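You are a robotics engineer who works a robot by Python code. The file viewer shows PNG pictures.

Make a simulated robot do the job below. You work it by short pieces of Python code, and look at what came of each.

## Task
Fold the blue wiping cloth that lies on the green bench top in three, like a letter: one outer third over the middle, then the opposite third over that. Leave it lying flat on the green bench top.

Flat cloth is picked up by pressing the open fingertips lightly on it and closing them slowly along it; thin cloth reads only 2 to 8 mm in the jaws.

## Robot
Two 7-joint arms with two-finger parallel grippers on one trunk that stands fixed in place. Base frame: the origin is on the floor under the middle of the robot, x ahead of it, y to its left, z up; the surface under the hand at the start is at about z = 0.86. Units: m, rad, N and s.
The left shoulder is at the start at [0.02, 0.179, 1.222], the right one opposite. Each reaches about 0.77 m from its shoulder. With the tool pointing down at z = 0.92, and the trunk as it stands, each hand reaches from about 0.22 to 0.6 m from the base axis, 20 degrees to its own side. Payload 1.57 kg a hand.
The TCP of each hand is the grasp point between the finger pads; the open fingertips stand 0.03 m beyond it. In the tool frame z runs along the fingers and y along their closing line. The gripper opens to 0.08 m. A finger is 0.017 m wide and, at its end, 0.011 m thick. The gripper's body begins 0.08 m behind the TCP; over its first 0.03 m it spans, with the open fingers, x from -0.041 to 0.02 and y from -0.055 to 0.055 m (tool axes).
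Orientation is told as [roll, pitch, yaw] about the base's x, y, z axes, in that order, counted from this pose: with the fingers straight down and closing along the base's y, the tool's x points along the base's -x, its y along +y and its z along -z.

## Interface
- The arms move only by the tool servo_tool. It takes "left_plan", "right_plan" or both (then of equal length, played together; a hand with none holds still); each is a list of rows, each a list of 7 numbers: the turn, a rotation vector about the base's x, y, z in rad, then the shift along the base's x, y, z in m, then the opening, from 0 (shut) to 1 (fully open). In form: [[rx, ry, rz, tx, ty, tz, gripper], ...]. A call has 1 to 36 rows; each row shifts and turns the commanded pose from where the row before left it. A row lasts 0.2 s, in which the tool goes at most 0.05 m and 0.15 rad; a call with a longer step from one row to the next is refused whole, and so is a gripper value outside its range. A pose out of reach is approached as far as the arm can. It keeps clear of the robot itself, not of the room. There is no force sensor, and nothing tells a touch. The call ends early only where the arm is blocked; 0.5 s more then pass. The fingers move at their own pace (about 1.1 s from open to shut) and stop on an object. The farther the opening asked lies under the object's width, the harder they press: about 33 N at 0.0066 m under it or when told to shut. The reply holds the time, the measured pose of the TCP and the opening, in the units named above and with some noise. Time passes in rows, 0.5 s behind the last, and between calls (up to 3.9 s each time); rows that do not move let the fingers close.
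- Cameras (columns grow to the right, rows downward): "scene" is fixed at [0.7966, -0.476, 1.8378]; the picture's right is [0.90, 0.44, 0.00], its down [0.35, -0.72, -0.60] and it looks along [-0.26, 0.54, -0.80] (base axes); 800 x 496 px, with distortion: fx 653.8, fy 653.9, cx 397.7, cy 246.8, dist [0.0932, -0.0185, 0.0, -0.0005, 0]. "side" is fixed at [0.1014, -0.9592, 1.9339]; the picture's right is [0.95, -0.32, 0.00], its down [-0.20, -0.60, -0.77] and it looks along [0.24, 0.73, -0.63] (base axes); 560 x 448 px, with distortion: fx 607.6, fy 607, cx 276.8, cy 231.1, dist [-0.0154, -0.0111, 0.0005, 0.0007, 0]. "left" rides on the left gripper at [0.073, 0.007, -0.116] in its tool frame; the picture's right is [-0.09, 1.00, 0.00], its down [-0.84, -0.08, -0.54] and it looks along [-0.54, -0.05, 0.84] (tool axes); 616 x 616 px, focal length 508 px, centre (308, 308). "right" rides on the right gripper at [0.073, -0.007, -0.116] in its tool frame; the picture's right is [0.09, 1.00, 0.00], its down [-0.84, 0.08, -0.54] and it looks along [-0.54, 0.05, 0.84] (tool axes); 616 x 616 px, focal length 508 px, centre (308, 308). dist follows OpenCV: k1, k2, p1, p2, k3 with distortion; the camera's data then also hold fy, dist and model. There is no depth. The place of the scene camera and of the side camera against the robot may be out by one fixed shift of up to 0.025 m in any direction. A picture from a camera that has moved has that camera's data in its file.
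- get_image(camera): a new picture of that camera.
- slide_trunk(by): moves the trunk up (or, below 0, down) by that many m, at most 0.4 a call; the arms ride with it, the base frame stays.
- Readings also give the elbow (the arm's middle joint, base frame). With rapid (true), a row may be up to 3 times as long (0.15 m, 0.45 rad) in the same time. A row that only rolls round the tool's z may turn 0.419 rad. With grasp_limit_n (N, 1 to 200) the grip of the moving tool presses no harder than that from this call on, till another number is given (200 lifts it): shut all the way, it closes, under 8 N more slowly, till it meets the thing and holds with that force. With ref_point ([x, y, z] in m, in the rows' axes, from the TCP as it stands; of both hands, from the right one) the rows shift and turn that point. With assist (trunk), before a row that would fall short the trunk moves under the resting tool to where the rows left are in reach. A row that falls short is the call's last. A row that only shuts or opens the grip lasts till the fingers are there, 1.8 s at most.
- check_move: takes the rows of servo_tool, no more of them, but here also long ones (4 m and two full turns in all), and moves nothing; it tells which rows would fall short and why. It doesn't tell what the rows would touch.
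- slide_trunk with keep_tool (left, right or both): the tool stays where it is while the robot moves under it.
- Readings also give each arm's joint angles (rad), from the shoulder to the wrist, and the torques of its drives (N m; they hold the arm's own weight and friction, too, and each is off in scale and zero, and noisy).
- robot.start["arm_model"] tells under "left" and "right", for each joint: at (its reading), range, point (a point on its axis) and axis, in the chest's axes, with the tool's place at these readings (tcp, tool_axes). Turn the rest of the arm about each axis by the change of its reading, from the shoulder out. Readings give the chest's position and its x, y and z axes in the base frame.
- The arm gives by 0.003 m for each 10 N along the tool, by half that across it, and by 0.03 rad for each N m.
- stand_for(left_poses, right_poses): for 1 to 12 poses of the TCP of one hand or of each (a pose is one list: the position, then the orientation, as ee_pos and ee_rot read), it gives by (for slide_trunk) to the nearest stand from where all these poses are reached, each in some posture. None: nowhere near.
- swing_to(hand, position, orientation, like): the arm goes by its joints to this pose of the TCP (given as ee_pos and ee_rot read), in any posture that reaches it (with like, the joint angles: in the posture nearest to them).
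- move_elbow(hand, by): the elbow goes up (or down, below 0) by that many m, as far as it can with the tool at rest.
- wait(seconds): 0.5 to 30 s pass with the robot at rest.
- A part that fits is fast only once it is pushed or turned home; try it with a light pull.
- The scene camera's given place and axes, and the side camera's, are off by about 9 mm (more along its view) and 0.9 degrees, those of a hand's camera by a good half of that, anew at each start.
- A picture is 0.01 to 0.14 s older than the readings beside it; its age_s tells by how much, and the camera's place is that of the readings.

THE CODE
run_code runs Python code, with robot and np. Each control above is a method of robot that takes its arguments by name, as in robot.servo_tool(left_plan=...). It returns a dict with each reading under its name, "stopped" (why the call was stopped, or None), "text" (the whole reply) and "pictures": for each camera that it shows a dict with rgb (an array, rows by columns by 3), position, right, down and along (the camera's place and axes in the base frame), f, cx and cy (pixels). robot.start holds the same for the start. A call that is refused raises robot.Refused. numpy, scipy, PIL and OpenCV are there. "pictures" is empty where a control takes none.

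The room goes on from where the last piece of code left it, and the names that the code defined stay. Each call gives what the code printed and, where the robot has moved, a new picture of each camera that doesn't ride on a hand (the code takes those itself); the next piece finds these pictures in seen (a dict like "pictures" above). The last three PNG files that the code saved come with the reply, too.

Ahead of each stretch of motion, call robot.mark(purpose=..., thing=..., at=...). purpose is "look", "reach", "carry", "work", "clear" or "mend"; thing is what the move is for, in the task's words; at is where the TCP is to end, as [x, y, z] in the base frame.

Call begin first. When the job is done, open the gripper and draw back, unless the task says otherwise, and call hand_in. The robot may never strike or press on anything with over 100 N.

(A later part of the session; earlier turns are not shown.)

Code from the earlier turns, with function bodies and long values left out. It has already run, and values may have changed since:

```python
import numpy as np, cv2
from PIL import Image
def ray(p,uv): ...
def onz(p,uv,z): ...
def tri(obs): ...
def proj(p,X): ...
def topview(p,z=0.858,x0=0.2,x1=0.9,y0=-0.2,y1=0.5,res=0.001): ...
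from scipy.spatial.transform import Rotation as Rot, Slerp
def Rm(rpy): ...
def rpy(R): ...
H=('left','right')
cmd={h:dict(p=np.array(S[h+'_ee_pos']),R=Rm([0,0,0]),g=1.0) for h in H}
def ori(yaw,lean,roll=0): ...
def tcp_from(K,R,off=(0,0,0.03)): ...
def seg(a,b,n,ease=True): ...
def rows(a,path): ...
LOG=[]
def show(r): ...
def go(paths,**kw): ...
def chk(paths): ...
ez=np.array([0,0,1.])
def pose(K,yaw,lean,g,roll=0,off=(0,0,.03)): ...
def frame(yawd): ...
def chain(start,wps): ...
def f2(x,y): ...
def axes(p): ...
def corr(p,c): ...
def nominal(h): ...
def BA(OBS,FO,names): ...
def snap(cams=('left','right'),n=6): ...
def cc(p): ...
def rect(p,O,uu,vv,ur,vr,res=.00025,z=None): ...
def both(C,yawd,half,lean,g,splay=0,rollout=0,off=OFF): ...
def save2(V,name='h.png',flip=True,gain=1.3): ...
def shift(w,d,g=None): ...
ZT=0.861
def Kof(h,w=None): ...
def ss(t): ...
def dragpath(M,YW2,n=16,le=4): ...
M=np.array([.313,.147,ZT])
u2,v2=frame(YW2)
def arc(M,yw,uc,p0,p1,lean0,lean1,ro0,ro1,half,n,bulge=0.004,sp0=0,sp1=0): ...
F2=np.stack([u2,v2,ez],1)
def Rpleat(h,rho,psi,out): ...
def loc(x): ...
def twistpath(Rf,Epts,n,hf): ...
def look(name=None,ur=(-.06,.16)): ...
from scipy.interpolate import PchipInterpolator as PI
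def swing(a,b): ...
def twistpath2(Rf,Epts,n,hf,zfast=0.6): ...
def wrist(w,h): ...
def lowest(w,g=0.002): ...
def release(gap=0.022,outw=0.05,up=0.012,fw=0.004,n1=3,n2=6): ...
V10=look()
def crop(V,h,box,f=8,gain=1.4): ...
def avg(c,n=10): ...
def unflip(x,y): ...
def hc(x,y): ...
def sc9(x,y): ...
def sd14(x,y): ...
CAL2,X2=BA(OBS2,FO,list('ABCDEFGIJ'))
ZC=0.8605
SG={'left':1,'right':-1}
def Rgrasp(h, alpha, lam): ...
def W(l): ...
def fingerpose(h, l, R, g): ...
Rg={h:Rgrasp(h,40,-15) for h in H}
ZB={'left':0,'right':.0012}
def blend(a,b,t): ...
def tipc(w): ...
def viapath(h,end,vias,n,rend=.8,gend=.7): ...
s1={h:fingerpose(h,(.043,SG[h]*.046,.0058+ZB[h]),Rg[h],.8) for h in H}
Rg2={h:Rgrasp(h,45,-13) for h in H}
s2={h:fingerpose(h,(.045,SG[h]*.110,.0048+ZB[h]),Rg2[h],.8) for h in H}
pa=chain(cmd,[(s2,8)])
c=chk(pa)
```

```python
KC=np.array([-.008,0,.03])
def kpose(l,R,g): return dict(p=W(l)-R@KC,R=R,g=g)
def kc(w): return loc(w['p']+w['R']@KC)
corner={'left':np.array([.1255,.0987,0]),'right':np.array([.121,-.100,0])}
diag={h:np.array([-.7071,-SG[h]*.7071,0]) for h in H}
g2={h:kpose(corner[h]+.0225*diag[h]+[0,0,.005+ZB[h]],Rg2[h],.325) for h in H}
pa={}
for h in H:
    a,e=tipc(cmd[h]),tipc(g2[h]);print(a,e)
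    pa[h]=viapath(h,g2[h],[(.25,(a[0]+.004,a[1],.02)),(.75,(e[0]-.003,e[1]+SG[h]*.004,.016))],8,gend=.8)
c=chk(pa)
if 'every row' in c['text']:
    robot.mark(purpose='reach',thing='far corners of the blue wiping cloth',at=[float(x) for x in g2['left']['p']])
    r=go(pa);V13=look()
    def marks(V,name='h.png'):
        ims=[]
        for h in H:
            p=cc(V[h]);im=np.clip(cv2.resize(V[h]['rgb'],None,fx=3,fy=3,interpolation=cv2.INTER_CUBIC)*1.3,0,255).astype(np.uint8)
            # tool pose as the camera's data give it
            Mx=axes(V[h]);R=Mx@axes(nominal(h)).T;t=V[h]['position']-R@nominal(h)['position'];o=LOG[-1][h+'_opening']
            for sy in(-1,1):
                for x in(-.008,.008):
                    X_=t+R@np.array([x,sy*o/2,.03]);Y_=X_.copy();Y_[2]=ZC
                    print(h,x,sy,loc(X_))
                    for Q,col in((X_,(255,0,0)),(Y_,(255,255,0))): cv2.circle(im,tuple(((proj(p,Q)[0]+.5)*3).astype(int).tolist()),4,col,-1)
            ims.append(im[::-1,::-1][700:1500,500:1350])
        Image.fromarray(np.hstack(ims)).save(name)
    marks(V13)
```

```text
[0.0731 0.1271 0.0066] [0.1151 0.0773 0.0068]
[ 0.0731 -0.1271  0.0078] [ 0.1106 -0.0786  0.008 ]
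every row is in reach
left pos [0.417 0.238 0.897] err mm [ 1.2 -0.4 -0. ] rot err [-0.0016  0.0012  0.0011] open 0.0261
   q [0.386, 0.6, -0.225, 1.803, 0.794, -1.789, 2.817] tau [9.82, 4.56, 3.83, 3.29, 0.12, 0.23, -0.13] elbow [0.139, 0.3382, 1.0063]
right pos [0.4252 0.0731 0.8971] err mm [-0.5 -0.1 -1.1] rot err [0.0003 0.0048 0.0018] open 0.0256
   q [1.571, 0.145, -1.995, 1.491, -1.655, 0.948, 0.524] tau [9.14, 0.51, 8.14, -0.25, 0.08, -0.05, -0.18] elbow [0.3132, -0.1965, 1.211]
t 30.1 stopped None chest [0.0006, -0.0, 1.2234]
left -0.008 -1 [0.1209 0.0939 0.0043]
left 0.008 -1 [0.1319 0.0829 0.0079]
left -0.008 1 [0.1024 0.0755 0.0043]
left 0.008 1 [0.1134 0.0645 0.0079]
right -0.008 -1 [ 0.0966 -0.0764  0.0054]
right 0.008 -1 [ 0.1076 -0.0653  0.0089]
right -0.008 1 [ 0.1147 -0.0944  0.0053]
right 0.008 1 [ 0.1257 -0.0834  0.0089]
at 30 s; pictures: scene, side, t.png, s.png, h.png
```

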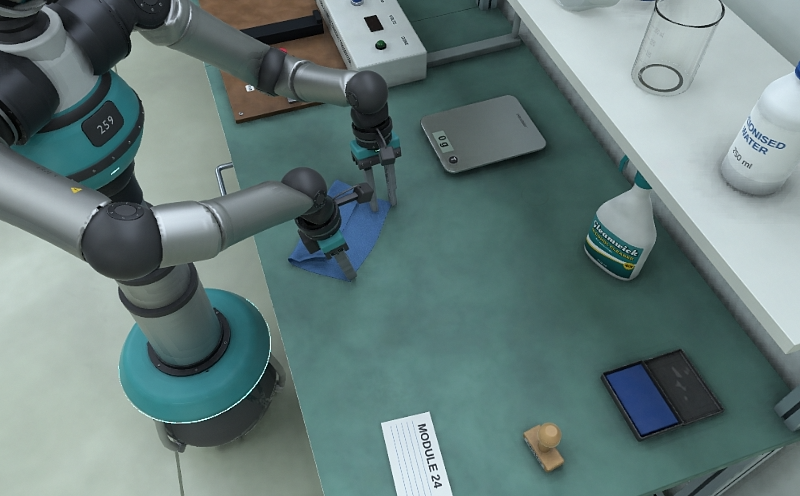

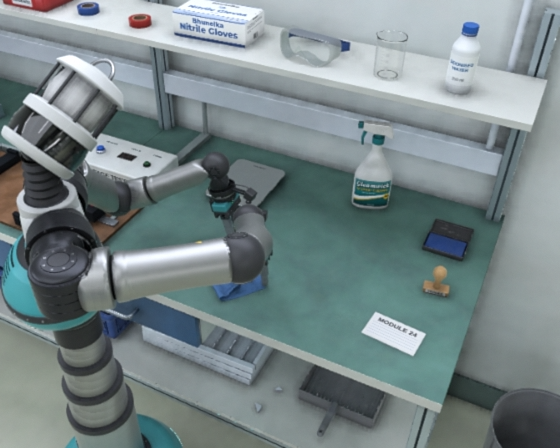

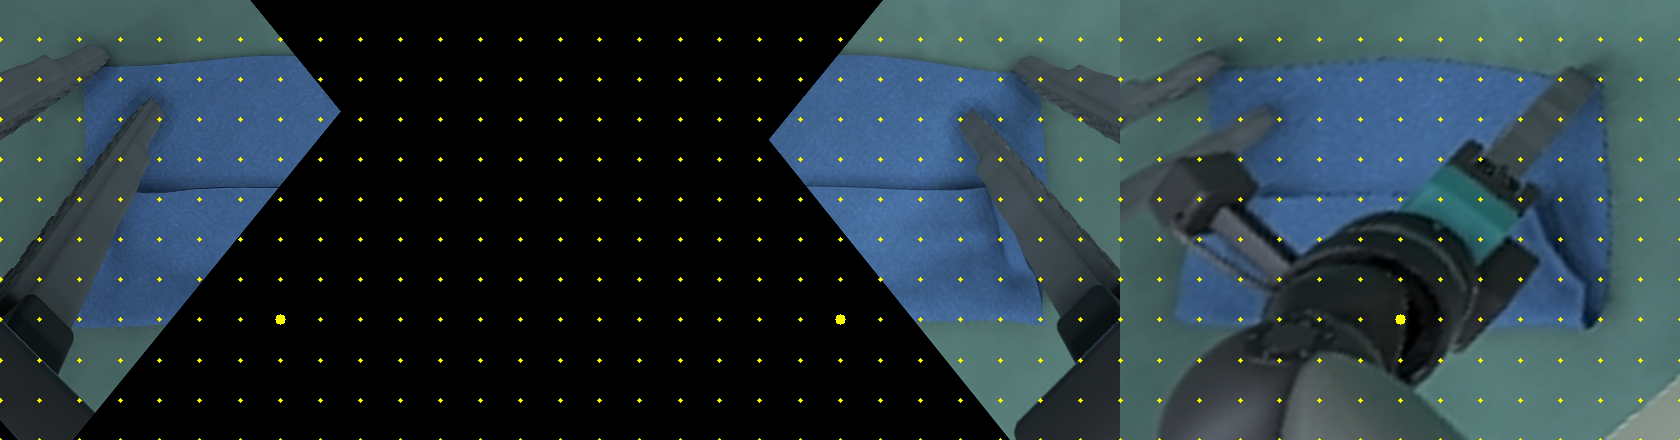

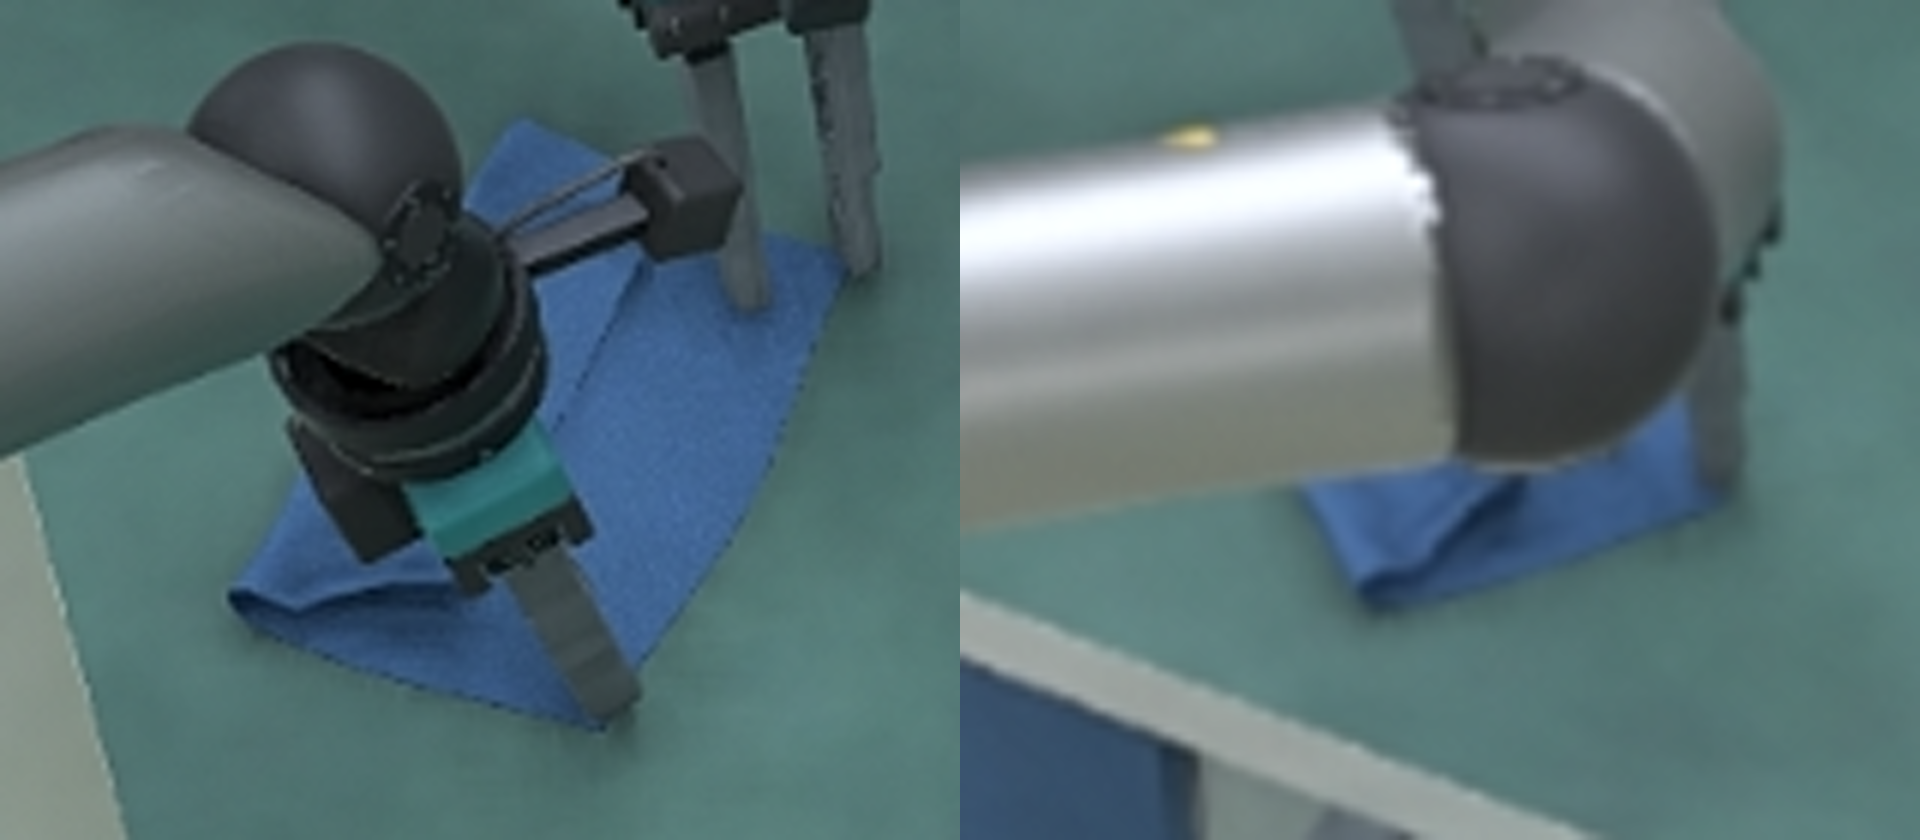

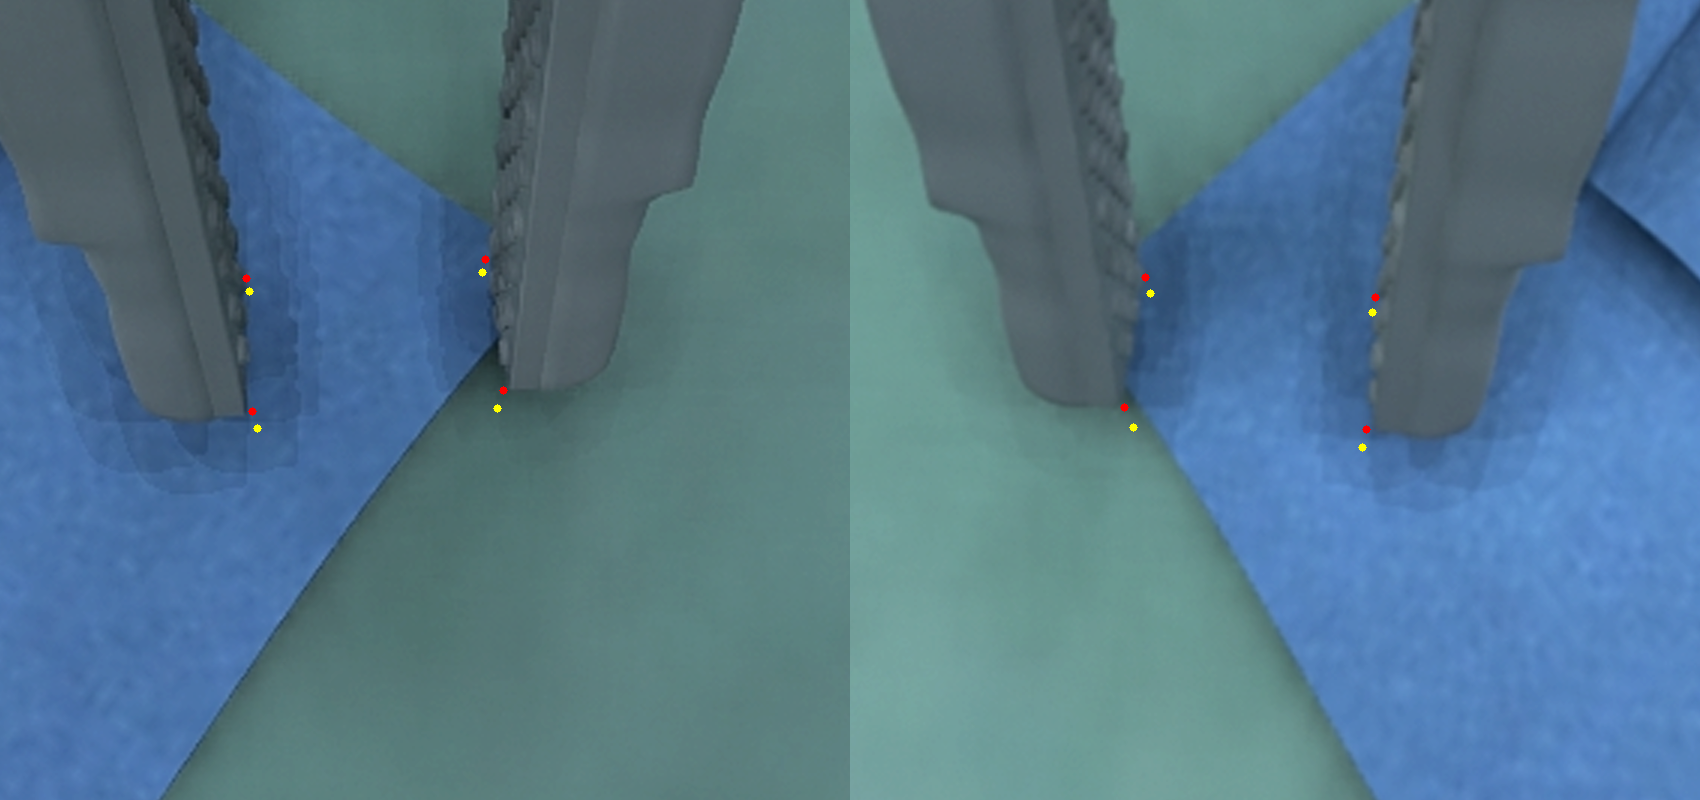

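```python
w=shift(cmd,{'left':-0.0080*ez+F2@diag['left']*.0025,'right':-0.0087*ez+F2@diag['right']*.0005})
w_=shift(w,{h:F2@diag[h]*.0105+0.0004*ez for h in H},g=0)
pa={h:seg(cmd[h],w[h],3)+[w[h]]+seg(w[h],w_[h],7,ease=False)+[w_[h]] for h in H}
robot.mark(purpose='reach',thing='pinch the far corners of the blue wiping cloth',at=[float(x) for x in w_['left']['p']])
r=go(pa);V14=look()
for h in H: print(kc(cmd[h]))
```

```text
left pos [0.4085 0.2292 0.8921] err mm [1.1 0.8 2.7] rot err [-0.0009 -0.0072  0.0005] open 0.0022
   q [0.349, 0.592, -0.229, 1.85, 0.775, -1.784, 2.843] tau [7.22, 3.27, 2.03, 2.03, 0.24, -0.15, -0.15] elbow [0.1287, 0.3343, 1.0026]
right pos [0.4184 0.0808 0.8923] err mm [1.1 0.5 2.4] rot err [ 0.005  -0.0004  0.0036] open 0.0
   q [1.559, 0.127, -2.0, 1.497, -1.681, 0.939, 0.559] tau [6.65, -0.79, 5.97, 0.11, 0.35, -0.05, -0.18] elbow [0.3131, -0.1882, 1.2089]
t 32.8 stopped None chest [0.0001, -0.0002, 1.2234]
[ 0.1004  0.0736 -0.0026]
[ 0.0973 -0.0763 -0.0021]
at 33 s; pictures: scene, side, h.png, t.png, s.png
```

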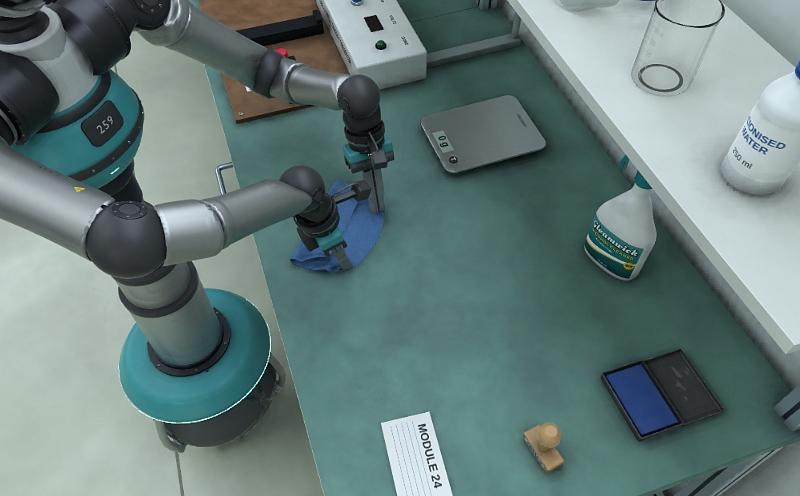

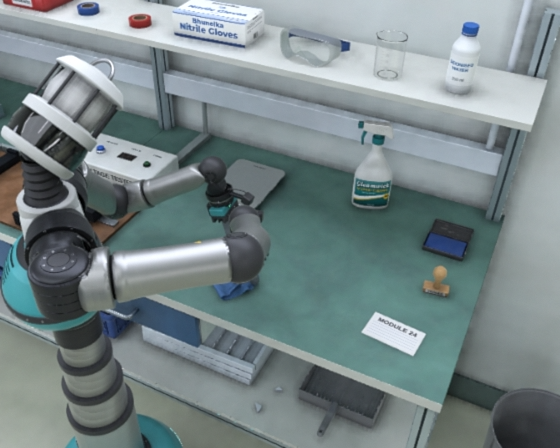

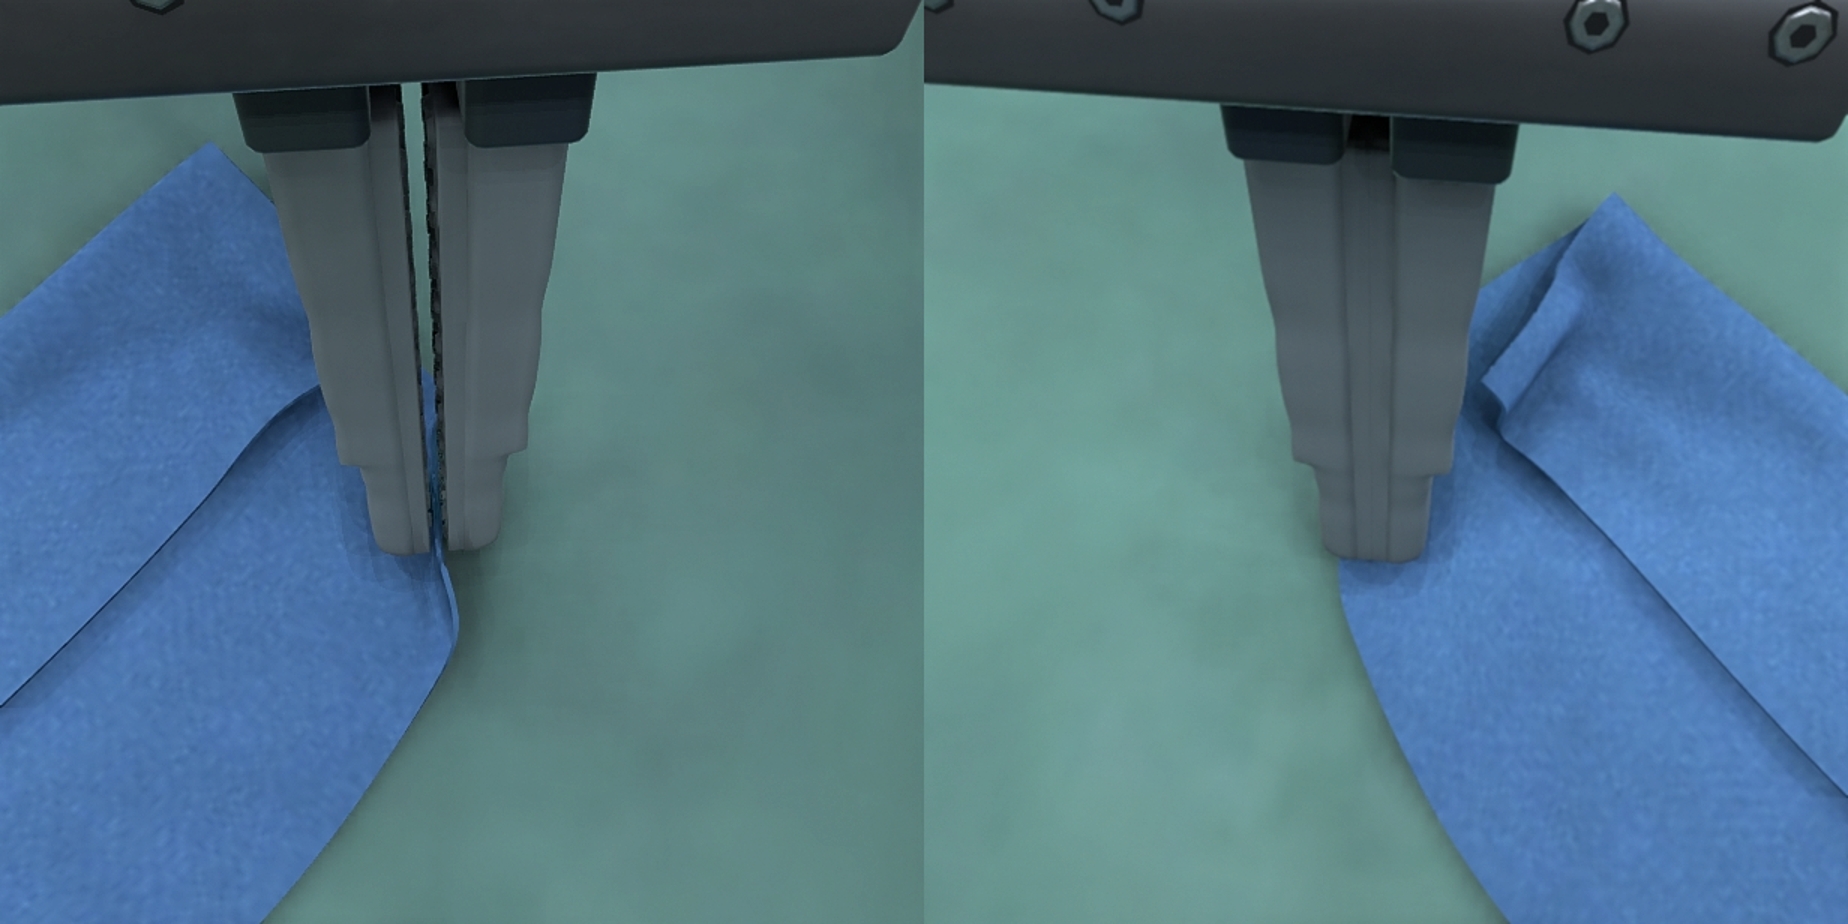

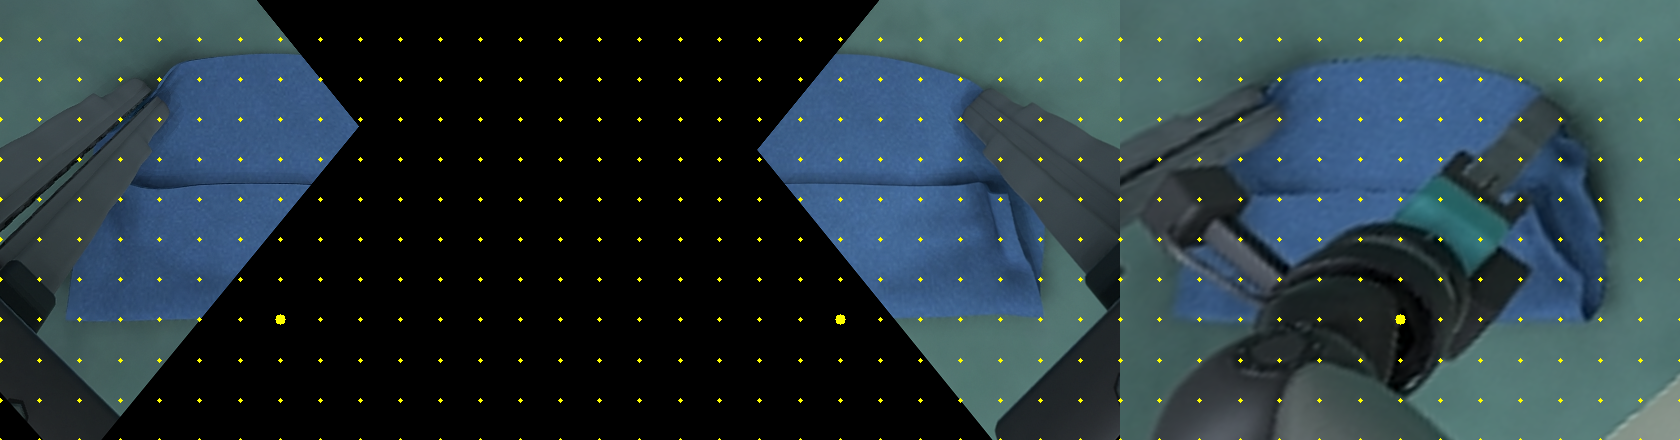

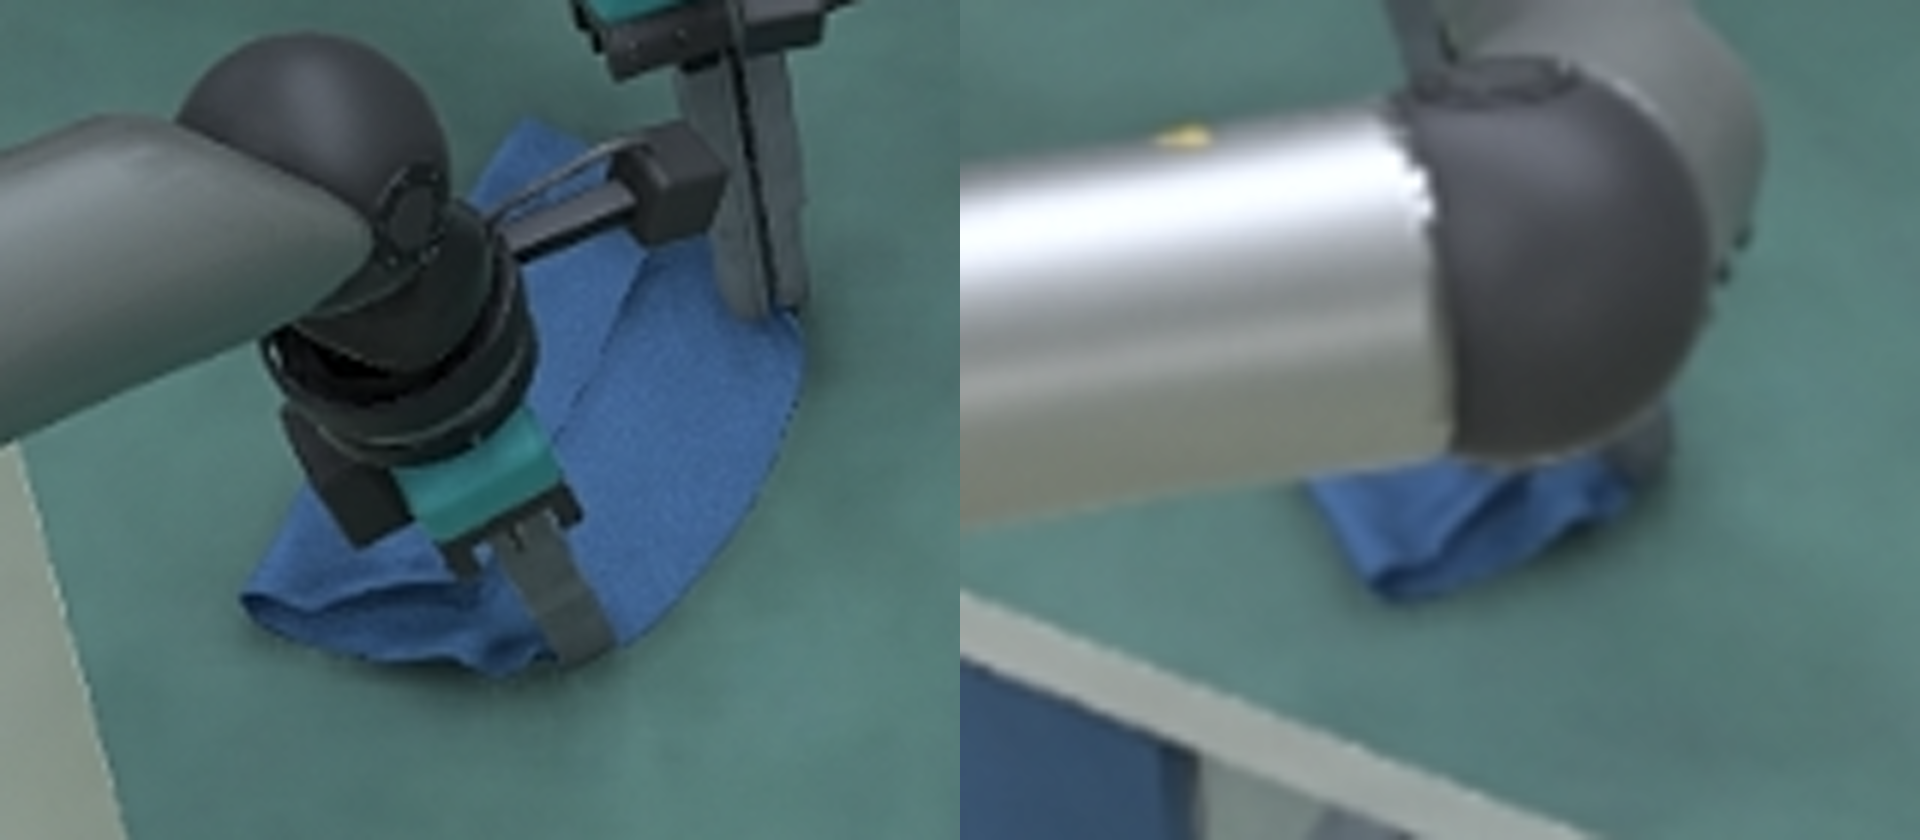

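```python
h='right';dR=F2@diag[h];axR=np.cross(dR,ez)   # + turn about axR raises the inner finger
print(np.cross(axR,dR))
k0=kc(cmd[h])
Rt=Rot.from_rotvec(axR*0.015).as_matrix()@Rg2[h]
b=kpose(k0-diag[h]*0.0105+[0,0,0.0002],Rt,.027/.08)
a=dict(cmd[h])
pa={h:seg(a,b,6,ease=False)}
robot.mark(purpose='mend',thing='missed far right corner of the blue wiping cloth',at=[float(x) for x in b['p']])
r=go(pa);V15=look();marks(V15)
```

```text
[0. 0. 1.]
left pos [0.4084 0.2288 0.8921] err mm [1.  0.4 2.7] rot err [-0.0017 -0.0066  0.0002] open 0.0022
   q [0.351, 0.59, -0.229, 1.85, 0.777, -1.784, 2.843] tau [6.97, 3.95, 2.3, 2.34, 0.19, -0.1, -0.12] elbow [0.1287, 0.3343, 1.0026]
right pos [0.4255 0.0765 0.8926] err mm [-0.2  3.3  2.5] rot err [ 0.0006 -0.001   0.0083] open 0.0269
   q [1.552, 0.14, -1.991, 1.47, -1.651, 0.941, 0.504] tau [7.28, 0.95, 5.35, -1.19, 0.04, 0.47, -0.21] elbow [0.3113, -0.1932, 1.2055]
t 34.3 stopped None chest [-0.0007, -0.0002, 1.2241]
left -0.008 -1 [ 0.1039  0.074  -0.0002]
left 0.008 -1 [0.1148 0.063  0.0035]
left -0.008 1 [ 0.1023  0.0725 -0.0002]
left 0.008 1 [0.1133 0.0614 0.0035]
right -0.008 -1 [ 0.0954 -0.0724 -0.    ]
right 0.008 -1 [ 0.1064 -0.0613  0.0035]
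right -0.008 1 [ 0.1146 -0.0913 -0.0003]
right 0.008 1 [ 0.1256 -0.0802  0.0032]
at 34 s; pictures: scene, side, t.png, s.png, h.png
```

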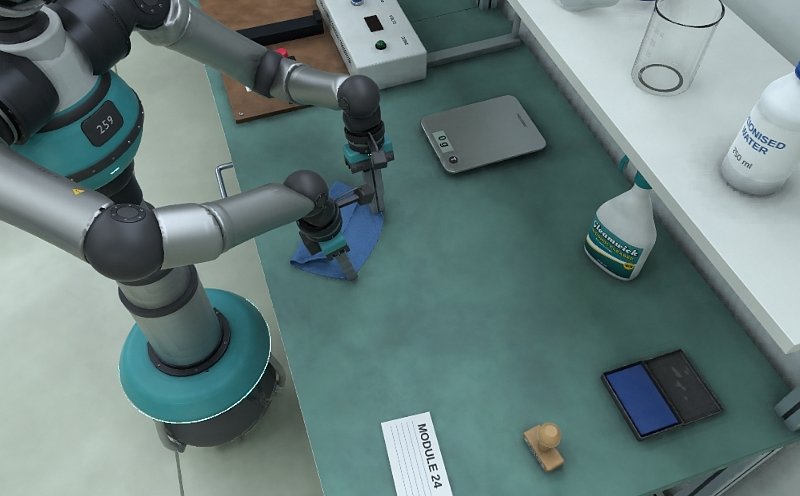

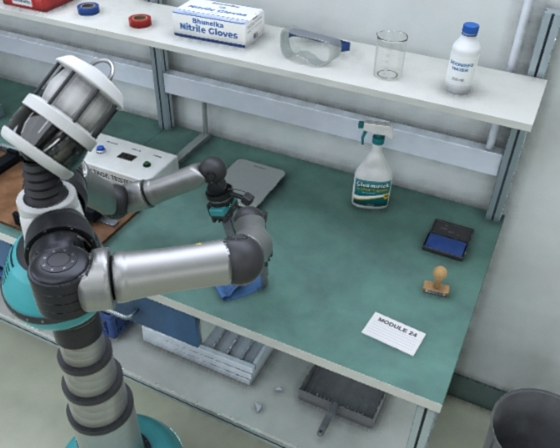

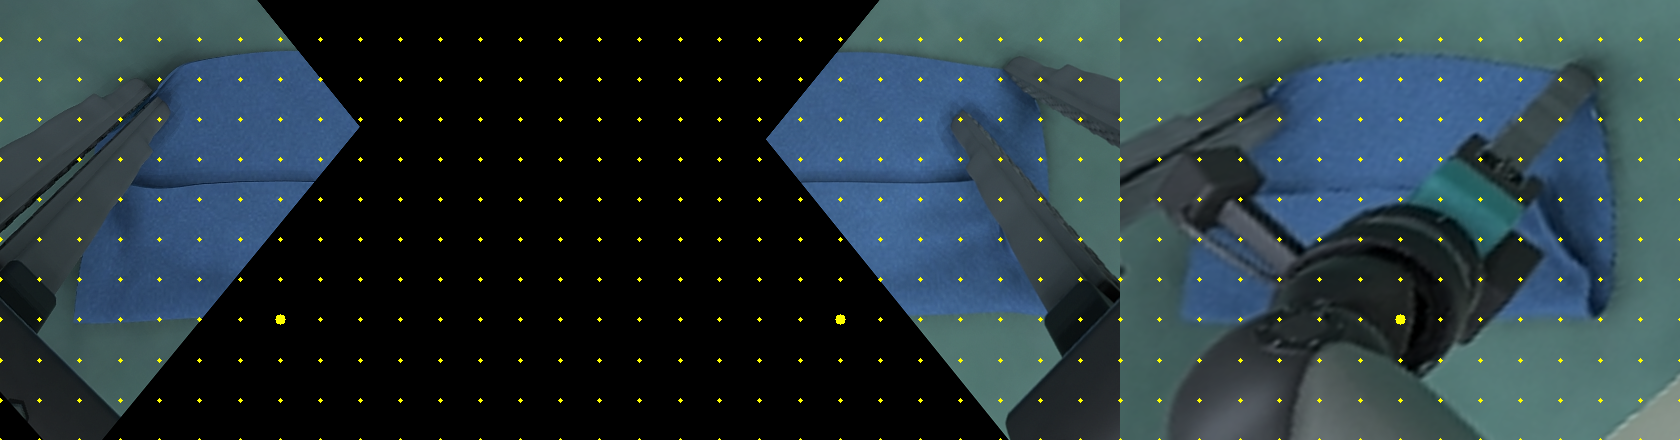

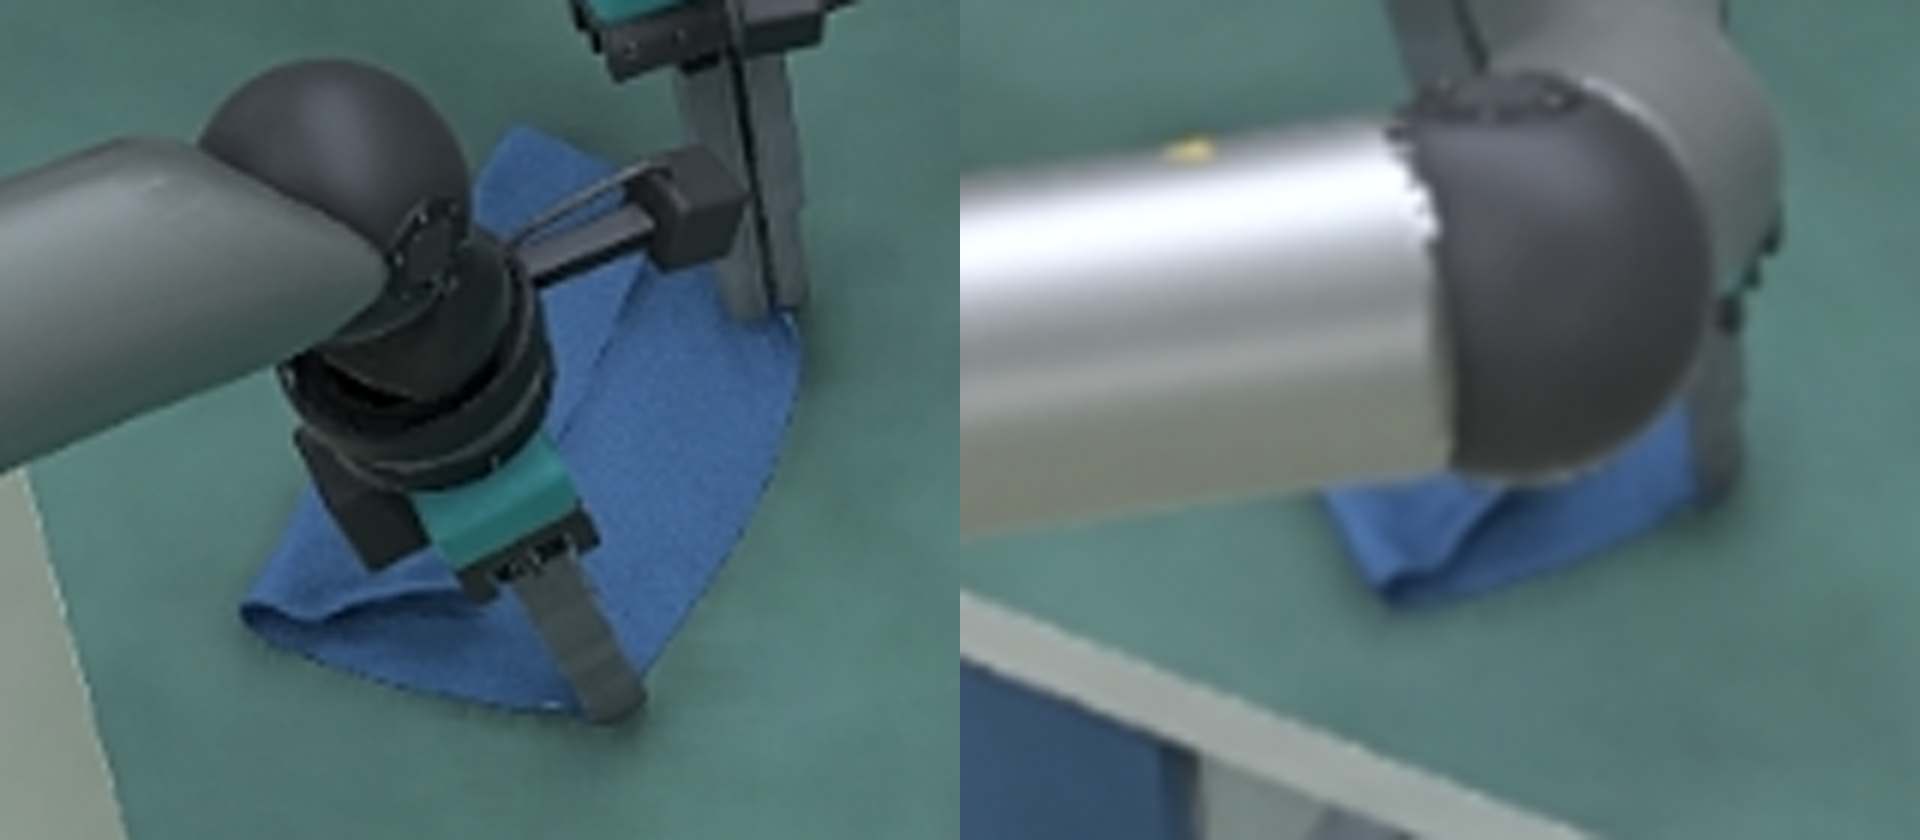

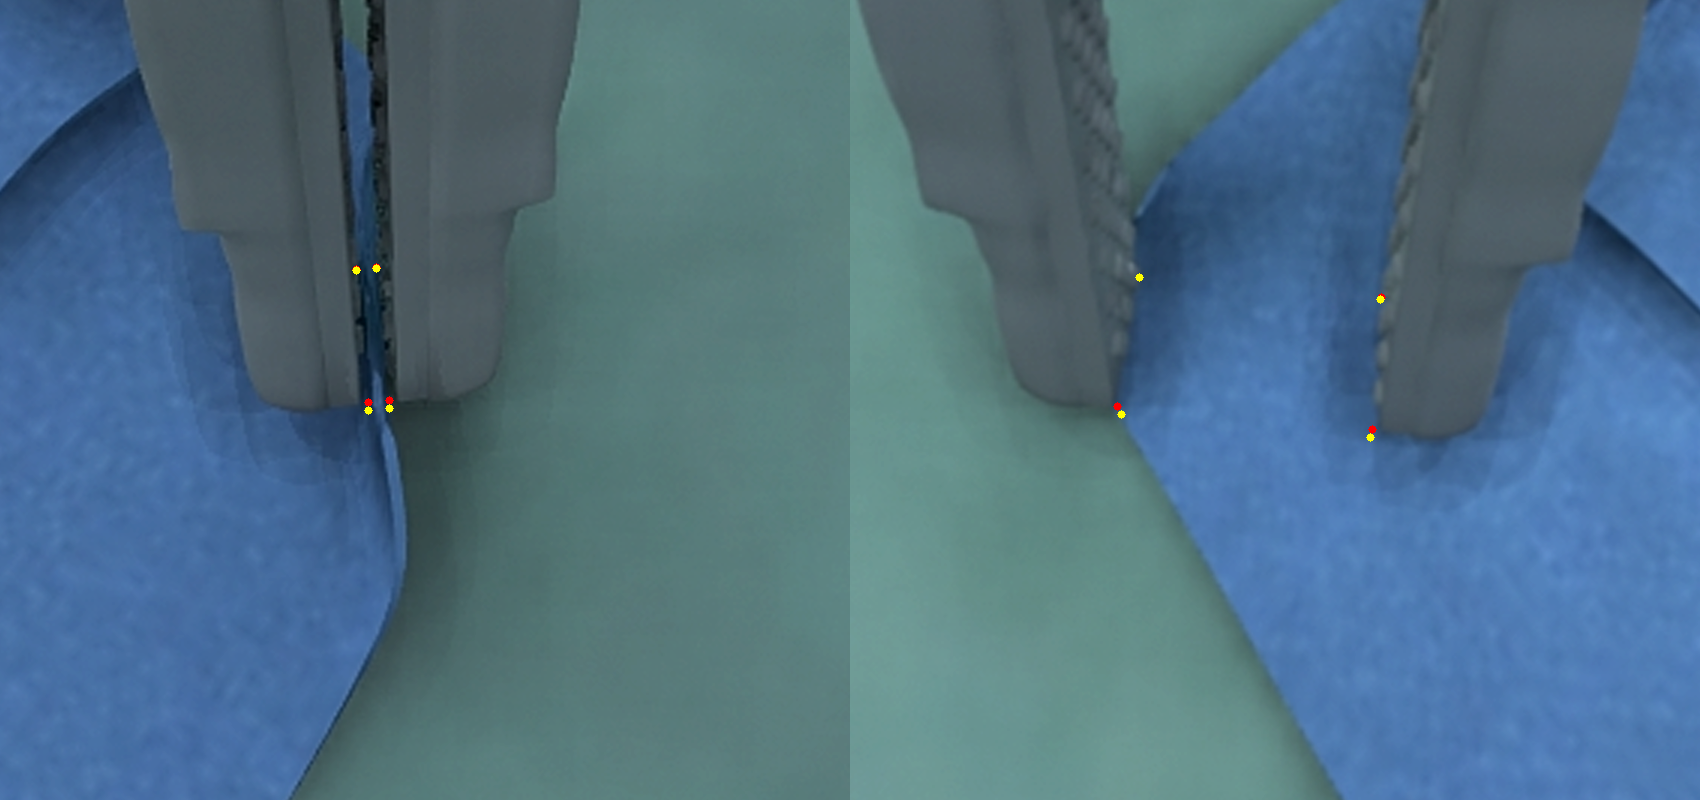

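```python
h='right';a=dict(cmd[h])
def outer(w,g): return w['p']+w['R']@np.array([-.008,g/2,.03])
Ko=outer(a,.027);print(loc(Ko))
AL={'left':45,'right':33};LAM={'left':-13,'right':-2}
dn=F2@np.array([-np.sin(np.radians(33)),np.cos(np.radians(33)),0])
Rn=Rot.from_rotvec(np.cross(dn,ez)*-0.007).as_matrix()@Rgrasp(h,33,-2)
Kn=Ko+0.0028*v2;Kn[2]=ZT-0.0035
b=dict(p=Kn-Rn@np.array([-.008,.0135,.03]),R=Rn,g=a['g'])
c_=dict(p=b['p']+dn*0.0105,R=Rn,g=0)
pa={h:seg(a,b,4)+[b]+seg(b,c_,8,ease=False)+[c_]}
print('cams',loc(c_['p']+Rn@np.array([.095,-.007,-.12])),loc(cmd['left']['p']+cmd['left']['R']@np.array([.095,.007,-.12])))
c=chk(pa)
if 'every row' in c['text']:
    r=go(pa);V16=look();marks(V16)
```

```text
[ 0.1143 -0.0933 -0.0021]
cams [ 0.1788 -0.0104  0.1499] [0.1426 0.0215 0.1667]
every row is in reach
left pos [0.4081 0.229  0.8918] err mm [0.7 0.6 2.4] rot err [-0.0017 -0.0066  0.0002] open 0.0022
   q [0.351, 0.59, -0.229, 1.85, 0.775, -1.785, 2.843] tau [6.97, 4.12, 2.41, 2.34, 0.18, -0.06, -0.1] elbow [0.1287, 0.3343, 1.0026]
right pos [0.4272 0.0896 0.8914] err mm [ 1.9 -0.6  3.7] rot err [-0.0017 -0.0027  0.    ] open 0.0016
   q [1.524, -0.049, -1.97, 1.189, -1.492, 1.161, 0.572] tau [6.61, -0.91, 4.79, 0.61, 0.41, -0.23, -0.13] elbow [0.3082, -0.1392, 1.1983]
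t 37.4 stopped None chest [-0.0006, -0.0005, 1.2241]
left -0.008 -1 [ 0.1038  0.0738 -0.0002]
left 0.008 -1 [0.1147 0.0627 0.0035]
left -0.008 1 [ 0.1022  0.0722 -0.0002]
left 0.008 1 [0.1132 0.0612 0.0035]
right -0.008 -1 [ 0.1027 -0.0709 -0.0003]
right 0.008 -1 [ 0.1161 -0.0622  0.0003]
right -0.008 1 [ 0.1036 -0.0723 -0.0003]
right 0.008 1 [ 0.117  -0.0636  0.0003]
at 37 s; pictures: scene, side, t.png, s.png, h.png
```

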